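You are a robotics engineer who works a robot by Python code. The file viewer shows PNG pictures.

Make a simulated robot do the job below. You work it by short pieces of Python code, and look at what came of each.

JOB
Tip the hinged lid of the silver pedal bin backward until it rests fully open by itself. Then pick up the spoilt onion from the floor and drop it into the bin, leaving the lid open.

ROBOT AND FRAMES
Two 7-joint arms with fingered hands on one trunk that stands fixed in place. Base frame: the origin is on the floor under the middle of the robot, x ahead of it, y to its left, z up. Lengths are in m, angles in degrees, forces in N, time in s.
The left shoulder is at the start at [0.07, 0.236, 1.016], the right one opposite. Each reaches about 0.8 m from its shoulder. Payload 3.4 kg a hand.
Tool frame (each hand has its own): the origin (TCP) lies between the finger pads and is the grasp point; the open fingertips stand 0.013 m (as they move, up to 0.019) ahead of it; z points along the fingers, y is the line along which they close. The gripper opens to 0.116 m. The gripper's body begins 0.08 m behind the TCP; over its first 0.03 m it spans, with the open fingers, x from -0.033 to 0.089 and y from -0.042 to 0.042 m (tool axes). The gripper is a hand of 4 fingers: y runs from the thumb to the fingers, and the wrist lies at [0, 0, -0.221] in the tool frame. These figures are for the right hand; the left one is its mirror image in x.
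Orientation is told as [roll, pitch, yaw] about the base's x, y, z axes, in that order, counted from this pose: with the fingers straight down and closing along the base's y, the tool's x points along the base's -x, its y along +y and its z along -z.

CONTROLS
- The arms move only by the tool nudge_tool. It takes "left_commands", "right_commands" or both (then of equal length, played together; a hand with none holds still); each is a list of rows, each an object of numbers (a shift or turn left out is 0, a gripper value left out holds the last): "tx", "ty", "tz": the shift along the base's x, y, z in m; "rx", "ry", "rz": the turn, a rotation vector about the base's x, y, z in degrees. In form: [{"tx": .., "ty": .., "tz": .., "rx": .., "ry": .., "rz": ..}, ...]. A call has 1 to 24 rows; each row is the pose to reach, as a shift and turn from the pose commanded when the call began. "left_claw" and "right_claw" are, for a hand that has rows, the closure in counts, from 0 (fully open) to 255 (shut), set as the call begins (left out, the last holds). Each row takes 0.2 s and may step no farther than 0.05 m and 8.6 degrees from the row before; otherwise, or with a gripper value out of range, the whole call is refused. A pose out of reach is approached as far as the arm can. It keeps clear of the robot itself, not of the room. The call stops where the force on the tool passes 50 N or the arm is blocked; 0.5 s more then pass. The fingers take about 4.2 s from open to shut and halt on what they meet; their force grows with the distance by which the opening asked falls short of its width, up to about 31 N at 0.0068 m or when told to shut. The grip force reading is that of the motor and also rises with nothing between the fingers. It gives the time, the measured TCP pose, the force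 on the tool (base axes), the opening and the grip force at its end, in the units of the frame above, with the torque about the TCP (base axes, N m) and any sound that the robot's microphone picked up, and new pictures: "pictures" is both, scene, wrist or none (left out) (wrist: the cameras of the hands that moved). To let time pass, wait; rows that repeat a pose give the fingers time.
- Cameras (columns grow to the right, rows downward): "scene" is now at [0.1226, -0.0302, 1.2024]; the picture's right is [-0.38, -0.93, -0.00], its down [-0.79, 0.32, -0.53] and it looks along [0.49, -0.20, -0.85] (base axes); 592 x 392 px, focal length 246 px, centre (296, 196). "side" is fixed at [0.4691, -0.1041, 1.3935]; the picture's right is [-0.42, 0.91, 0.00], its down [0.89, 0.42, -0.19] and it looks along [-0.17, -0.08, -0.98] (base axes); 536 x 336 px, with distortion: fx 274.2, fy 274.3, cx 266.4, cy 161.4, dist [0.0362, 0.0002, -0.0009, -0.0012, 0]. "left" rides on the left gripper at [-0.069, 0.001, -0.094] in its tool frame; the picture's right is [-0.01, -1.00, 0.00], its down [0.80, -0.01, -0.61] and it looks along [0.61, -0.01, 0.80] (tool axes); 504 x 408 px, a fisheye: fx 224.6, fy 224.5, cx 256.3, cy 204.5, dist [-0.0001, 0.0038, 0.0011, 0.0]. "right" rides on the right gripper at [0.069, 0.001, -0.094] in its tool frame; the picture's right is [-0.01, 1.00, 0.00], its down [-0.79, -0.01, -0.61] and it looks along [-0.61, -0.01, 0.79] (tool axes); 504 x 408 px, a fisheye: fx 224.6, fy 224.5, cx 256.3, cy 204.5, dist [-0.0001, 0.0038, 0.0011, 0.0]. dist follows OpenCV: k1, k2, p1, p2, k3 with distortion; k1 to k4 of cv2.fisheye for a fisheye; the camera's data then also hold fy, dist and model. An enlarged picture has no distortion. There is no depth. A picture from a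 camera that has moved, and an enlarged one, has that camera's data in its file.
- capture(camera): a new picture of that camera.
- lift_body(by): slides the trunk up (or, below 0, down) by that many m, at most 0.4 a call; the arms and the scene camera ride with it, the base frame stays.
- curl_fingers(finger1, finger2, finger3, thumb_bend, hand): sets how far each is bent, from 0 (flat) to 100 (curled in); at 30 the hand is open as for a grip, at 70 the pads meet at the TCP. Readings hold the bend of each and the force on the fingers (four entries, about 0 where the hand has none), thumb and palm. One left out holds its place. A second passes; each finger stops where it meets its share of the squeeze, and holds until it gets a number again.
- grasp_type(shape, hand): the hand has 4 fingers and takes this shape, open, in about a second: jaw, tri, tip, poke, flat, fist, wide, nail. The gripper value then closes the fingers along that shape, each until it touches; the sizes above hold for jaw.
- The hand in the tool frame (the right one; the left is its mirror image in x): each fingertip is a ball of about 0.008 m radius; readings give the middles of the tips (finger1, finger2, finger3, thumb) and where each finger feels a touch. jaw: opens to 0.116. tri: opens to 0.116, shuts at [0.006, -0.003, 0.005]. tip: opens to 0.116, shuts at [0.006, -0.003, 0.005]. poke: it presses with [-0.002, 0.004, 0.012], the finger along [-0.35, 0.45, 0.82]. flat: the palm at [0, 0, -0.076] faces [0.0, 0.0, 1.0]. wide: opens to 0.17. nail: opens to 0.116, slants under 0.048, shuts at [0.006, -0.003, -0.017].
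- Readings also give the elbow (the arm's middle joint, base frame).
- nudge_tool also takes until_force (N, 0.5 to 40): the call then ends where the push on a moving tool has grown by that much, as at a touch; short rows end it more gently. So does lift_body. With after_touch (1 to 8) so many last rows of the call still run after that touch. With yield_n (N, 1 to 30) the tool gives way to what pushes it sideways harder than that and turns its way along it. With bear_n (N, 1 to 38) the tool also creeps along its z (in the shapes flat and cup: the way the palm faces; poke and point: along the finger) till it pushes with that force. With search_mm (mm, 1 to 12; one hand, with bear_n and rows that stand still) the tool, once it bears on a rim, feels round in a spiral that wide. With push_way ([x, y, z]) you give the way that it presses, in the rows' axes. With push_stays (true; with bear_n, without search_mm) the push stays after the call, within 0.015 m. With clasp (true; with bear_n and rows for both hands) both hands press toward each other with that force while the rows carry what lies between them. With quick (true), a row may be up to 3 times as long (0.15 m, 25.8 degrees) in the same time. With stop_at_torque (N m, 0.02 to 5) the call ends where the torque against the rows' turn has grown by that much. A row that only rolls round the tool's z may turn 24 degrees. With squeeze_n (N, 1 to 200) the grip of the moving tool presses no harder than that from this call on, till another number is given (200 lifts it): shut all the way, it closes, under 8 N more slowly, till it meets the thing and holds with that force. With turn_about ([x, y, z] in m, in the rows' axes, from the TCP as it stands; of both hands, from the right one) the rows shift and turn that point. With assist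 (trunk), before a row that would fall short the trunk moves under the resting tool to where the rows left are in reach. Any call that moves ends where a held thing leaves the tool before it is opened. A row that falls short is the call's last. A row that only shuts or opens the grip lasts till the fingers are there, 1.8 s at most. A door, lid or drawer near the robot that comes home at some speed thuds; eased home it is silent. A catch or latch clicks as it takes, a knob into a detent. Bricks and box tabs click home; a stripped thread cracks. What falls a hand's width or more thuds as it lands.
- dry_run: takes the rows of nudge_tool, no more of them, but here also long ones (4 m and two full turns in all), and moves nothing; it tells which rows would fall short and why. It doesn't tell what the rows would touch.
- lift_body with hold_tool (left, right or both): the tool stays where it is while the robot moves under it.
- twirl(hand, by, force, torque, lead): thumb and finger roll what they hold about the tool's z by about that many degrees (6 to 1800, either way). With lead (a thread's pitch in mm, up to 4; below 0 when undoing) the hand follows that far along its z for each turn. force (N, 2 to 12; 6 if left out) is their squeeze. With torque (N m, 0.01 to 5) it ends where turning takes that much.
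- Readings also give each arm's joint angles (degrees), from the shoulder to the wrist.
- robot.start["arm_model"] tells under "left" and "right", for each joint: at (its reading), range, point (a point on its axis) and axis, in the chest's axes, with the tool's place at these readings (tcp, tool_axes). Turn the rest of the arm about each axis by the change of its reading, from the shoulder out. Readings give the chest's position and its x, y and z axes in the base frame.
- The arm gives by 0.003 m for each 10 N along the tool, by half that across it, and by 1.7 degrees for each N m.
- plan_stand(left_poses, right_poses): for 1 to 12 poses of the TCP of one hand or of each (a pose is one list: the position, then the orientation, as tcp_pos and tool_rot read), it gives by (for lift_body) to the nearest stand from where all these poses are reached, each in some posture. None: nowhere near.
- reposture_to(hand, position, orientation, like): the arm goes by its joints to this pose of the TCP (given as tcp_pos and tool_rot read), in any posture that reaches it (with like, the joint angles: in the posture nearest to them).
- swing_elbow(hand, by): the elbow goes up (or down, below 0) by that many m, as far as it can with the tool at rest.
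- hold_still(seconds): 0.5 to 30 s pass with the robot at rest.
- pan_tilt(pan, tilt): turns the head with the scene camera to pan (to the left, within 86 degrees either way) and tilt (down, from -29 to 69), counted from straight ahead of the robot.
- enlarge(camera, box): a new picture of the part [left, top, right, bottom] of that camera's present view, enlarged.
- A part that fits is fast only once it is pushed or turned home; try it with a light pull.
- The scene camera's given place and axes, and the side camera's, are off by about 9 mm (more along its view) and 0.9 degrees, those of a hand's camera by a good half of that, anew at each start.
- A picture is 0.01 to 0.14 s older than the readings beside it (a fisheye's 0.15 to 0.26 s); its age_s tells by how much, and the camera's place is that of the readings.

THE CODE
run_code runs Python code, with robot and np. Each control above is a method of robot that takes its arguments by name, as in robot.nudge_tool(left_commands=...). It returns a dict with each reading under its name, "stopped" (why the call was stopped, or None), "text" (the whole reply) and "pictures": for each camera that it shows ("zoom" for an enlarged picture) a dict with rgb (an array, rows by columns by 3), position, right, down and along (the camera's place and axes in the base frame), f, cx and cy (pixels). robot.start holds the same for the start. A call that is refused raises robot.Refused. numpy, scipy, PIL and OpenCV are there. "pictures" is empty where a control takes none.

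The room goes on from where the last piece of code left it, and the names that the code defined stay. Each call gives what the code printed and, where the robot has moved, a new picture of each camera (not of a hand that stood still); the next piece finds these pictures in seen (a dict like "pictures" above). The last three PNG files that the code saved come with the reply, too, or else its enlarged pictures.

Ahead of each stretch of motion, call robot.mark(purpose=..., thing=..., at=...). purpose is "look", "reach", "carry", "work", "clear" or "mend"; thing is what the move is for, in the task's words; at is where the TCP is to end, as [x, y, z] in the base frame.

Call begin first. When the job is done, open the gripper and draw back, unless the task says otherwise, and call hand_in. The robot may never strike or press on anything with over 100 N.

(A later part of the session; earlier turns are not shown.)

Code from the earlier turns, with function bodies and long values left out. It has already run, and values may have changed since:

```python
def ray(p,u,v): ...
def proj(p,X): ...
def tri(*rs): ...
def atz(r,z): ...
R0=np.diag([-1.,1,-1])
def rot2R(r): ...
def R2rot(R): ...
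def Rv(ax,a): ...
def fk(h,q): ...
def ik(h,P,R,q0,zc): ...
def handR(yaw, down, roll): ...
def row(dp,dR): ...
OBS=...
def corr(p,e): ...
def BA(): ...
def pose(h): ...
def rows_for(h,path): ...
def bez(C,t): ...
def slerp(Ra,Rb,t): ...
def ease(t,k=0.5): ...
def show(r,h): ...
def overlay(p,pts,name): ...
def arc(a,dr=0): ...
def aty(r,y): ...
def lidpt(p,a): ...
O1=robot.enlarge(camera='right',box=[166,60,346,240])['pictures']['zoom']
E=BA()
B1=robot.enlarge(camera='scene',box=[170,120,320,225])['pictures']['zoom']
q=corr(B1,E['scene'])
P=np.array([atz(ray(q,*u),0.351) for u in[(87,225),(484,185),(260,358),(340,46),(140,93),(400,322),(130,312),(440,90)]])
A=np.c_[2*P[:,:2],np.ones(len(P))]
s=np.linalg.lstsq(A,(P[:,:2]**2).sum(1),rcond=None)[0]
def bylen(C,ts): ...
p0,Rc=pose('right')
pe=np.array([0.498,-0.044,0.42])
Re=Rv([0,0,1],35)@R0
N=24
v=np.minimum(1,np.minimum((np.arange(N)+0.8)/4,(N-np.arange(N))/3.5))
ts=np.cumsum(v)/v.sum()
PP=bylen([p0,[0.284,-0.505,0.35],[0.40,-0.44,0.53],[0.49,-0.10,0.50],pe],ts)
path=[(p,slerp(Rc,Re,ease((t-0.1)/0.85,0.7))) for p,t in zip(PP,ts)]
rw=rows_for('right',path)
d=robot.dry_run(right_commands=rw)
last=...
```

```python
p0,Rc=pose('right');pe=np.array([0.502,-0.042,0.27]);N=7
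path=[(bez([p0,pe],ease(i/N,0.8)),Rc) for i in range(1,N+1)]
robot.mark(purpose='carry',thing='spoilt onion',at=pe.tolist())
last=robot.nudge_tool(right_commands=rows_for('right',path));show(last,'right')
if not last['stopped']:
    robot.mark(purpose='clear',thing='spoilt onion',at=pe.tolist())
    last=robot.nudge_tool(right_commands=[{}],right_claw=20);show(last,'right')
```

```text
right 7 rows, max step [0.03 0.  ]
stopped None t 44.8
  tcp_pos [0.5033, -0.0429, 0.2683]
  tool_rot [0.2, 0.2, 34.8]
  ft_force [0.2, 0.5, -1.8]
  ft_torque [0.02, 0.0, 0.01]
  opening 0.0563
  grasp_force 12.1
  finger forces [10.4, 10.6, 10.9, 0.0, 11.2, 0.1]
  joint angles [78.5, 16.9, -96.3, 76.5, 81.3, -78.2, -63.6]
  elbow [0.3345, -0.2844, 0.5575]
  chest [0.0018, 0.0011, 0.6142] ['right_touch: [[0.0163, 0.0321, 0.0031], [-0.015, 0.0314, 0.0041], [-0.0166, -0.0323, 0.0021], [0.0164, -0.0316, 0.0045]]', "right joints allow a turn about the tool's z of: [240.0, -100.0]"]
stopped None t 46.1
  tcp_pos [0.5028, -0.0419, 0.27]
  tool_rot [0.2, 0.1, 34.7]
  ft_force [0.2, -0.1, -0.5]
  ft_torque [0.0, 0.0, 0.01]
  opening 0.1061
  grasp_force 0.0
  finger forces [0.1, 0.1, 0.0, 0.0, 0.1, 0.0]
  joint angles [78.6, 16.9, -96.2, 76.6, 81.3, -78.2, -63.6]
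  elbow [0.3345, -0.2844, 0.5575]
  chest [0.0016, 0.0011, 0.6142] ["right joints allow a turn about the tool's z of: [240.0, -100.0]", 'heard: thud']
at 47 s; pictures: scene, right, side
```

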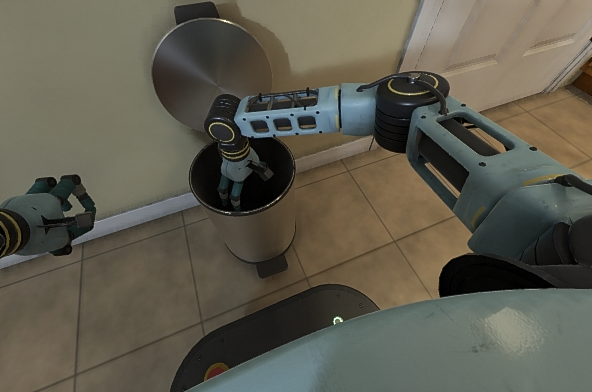

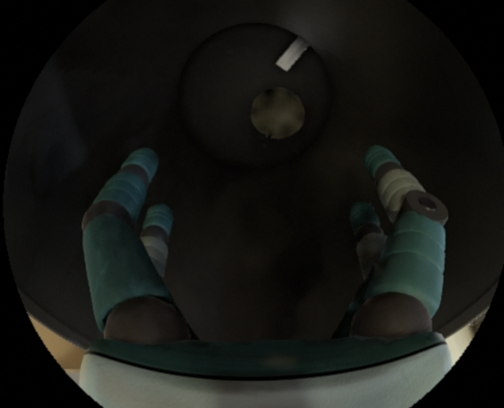

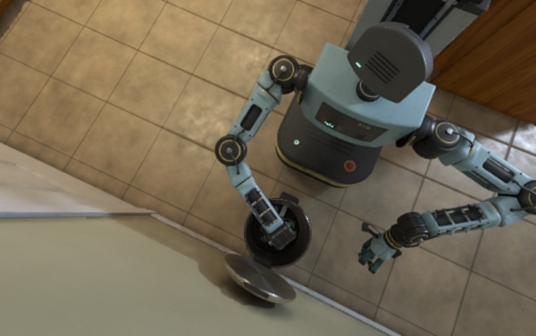

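```python
p0,Rc=pose('right');pe=np.array([0.42,-0.32,0.46]);Re=Rv([0,0,1],15)@R0;N=15
v=np.minimum(1,np.minimum((np.arange(N)+1)/3,(N-np.arange(N))/3));ts=np.cumsum(v)/v.sum()
PP=bylen([p0,[0.503,-0.042,0.40],[0.503,-0.042,0.45],[0.50,-0.045,0.48],pe],ts)
print(np.round(PP,3).tolist())
path=[(p,slerp(Rc,Re,ease((t-0.4)/0.6,0.7))) for p,t in zip(PP,ts)]
rw=rows_for('right',path)
d=robot.dry_run(right_commands=rw);print(d['text'])
ok=all(np.hypot(p[0]-0.502,p[1]+0.043)<0.016 for p in PP if p[2]<0.39)
if ok and d['text'].startswith('every row'):
    robot.mark(purpose='clear',thing='silver pedal bin',at=pe.tolist())
    last=robot.nudge_tool(right_commands=rw,right_claw=0);show(last,'right')
    last=robot.grasp_type(shape='jaw',hand='left');show(last,'left')
F1=robot.enlarge(camera='side',box=[205,185,335,315])['pictures']['zoom']
F2=robot.enlarge(camera='scene',box=[120,0,360,290])['pictures']['zoom']
```

```text
[[0.503, -0.042, 0.281], [0.503, -0.042, 0.304], [0.503, -0.042, 0.339], [0.502, -0.043, 0.373], [0.501, -0.048, 0.407], [0.496, -0.062, 0.437], [0.488, -0.091, 0.454], [0.478, -0.123, 0.462], [0.468, -0.155, 0.465], [0.459, -0.188, 0.466], [0.449, -0.221, 0.465], [0.439, -0.254, 0.464], [0.43, -0.287, 0.462], [0.423, -0.309, 0.461], [0.42, -0.32, 0.46]]
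right 15 rows, max step [0.034 3.367]
every row is in reach
right fingertips at the last pose, as now bent (base frame): [[0.385, -0.267, 0.454], [0.422, -0.256, 0.455], [0.454, -0.375, 0.456], [0.419, -0.385, 0.455]]
stopped None t 50.4
  tcp_pos [0.4197, -0.3198, 0.4606]
  tool_rot [-0.3, -0.4, 15.4]
  ft_force [0.4, 0.8, 0.8]
  ft_torque [-0.01, 0.0, 0.02]
  opening 0.1147
  grasp_force 0.1
  finger forces [0.0, 0.0, 0.0, 0.0, 0.1, 0.1]
  joint angles [95.0, 74.3, -83.4, 113.9, 95.5, -99.5, -65.2]
  elbow [0.1717, -0.4882, 0.6297]
  chest [0.0025, 0.0001, 0.615] ["right joints allow a turn about the tool's z of: [230.0, -100.0]"]
stopped None t 51.3
  tcp_pos [0.4608, 0.2401, 0.4107]
  tool_rot [40.2, -0.3, -105.0]
  ft_force [0.2, -0.1, -1.2]
  ft_torque [0.0, 0.01, -0.02]
  opening 0.1147
  grasp_force 0.1
  finger forces [0.0, 0.0, 0.0, 0.0, 0.0, 0.1]
  joint angles [97.0, 84.8, -105.2, 139.0, 54.3, -54.8, 50.5]
  elbow [0.1262, 0.5052, 0.615]
  chest [0.0025, 0.0001, 0.615] []
at 51 s; pictures: scene, right, left, side, 083_zoom.png, 084_zoom.png
```

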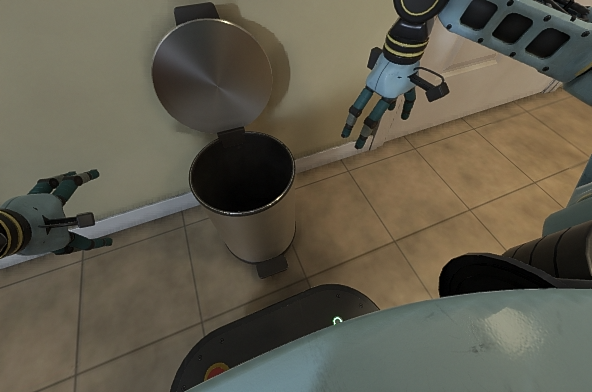

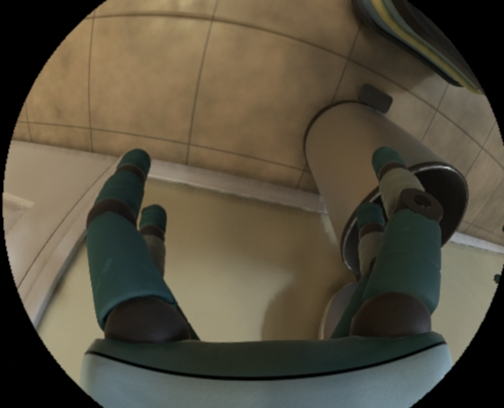

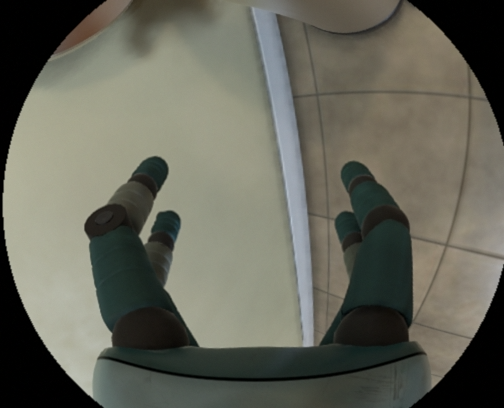

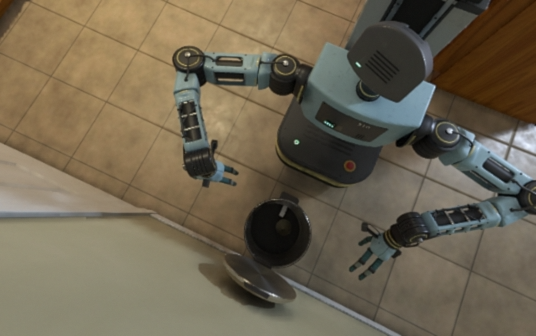

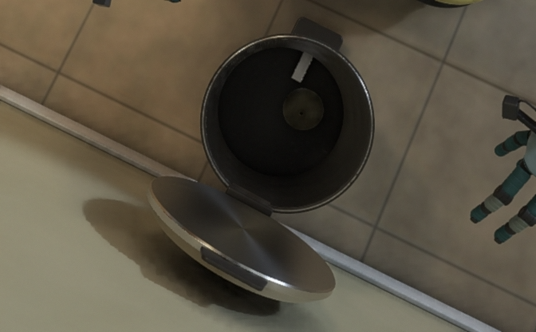

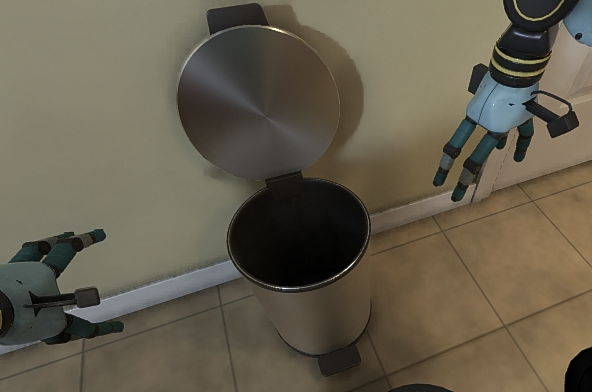

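Request:
hand_in()

```text
Handed in.
```

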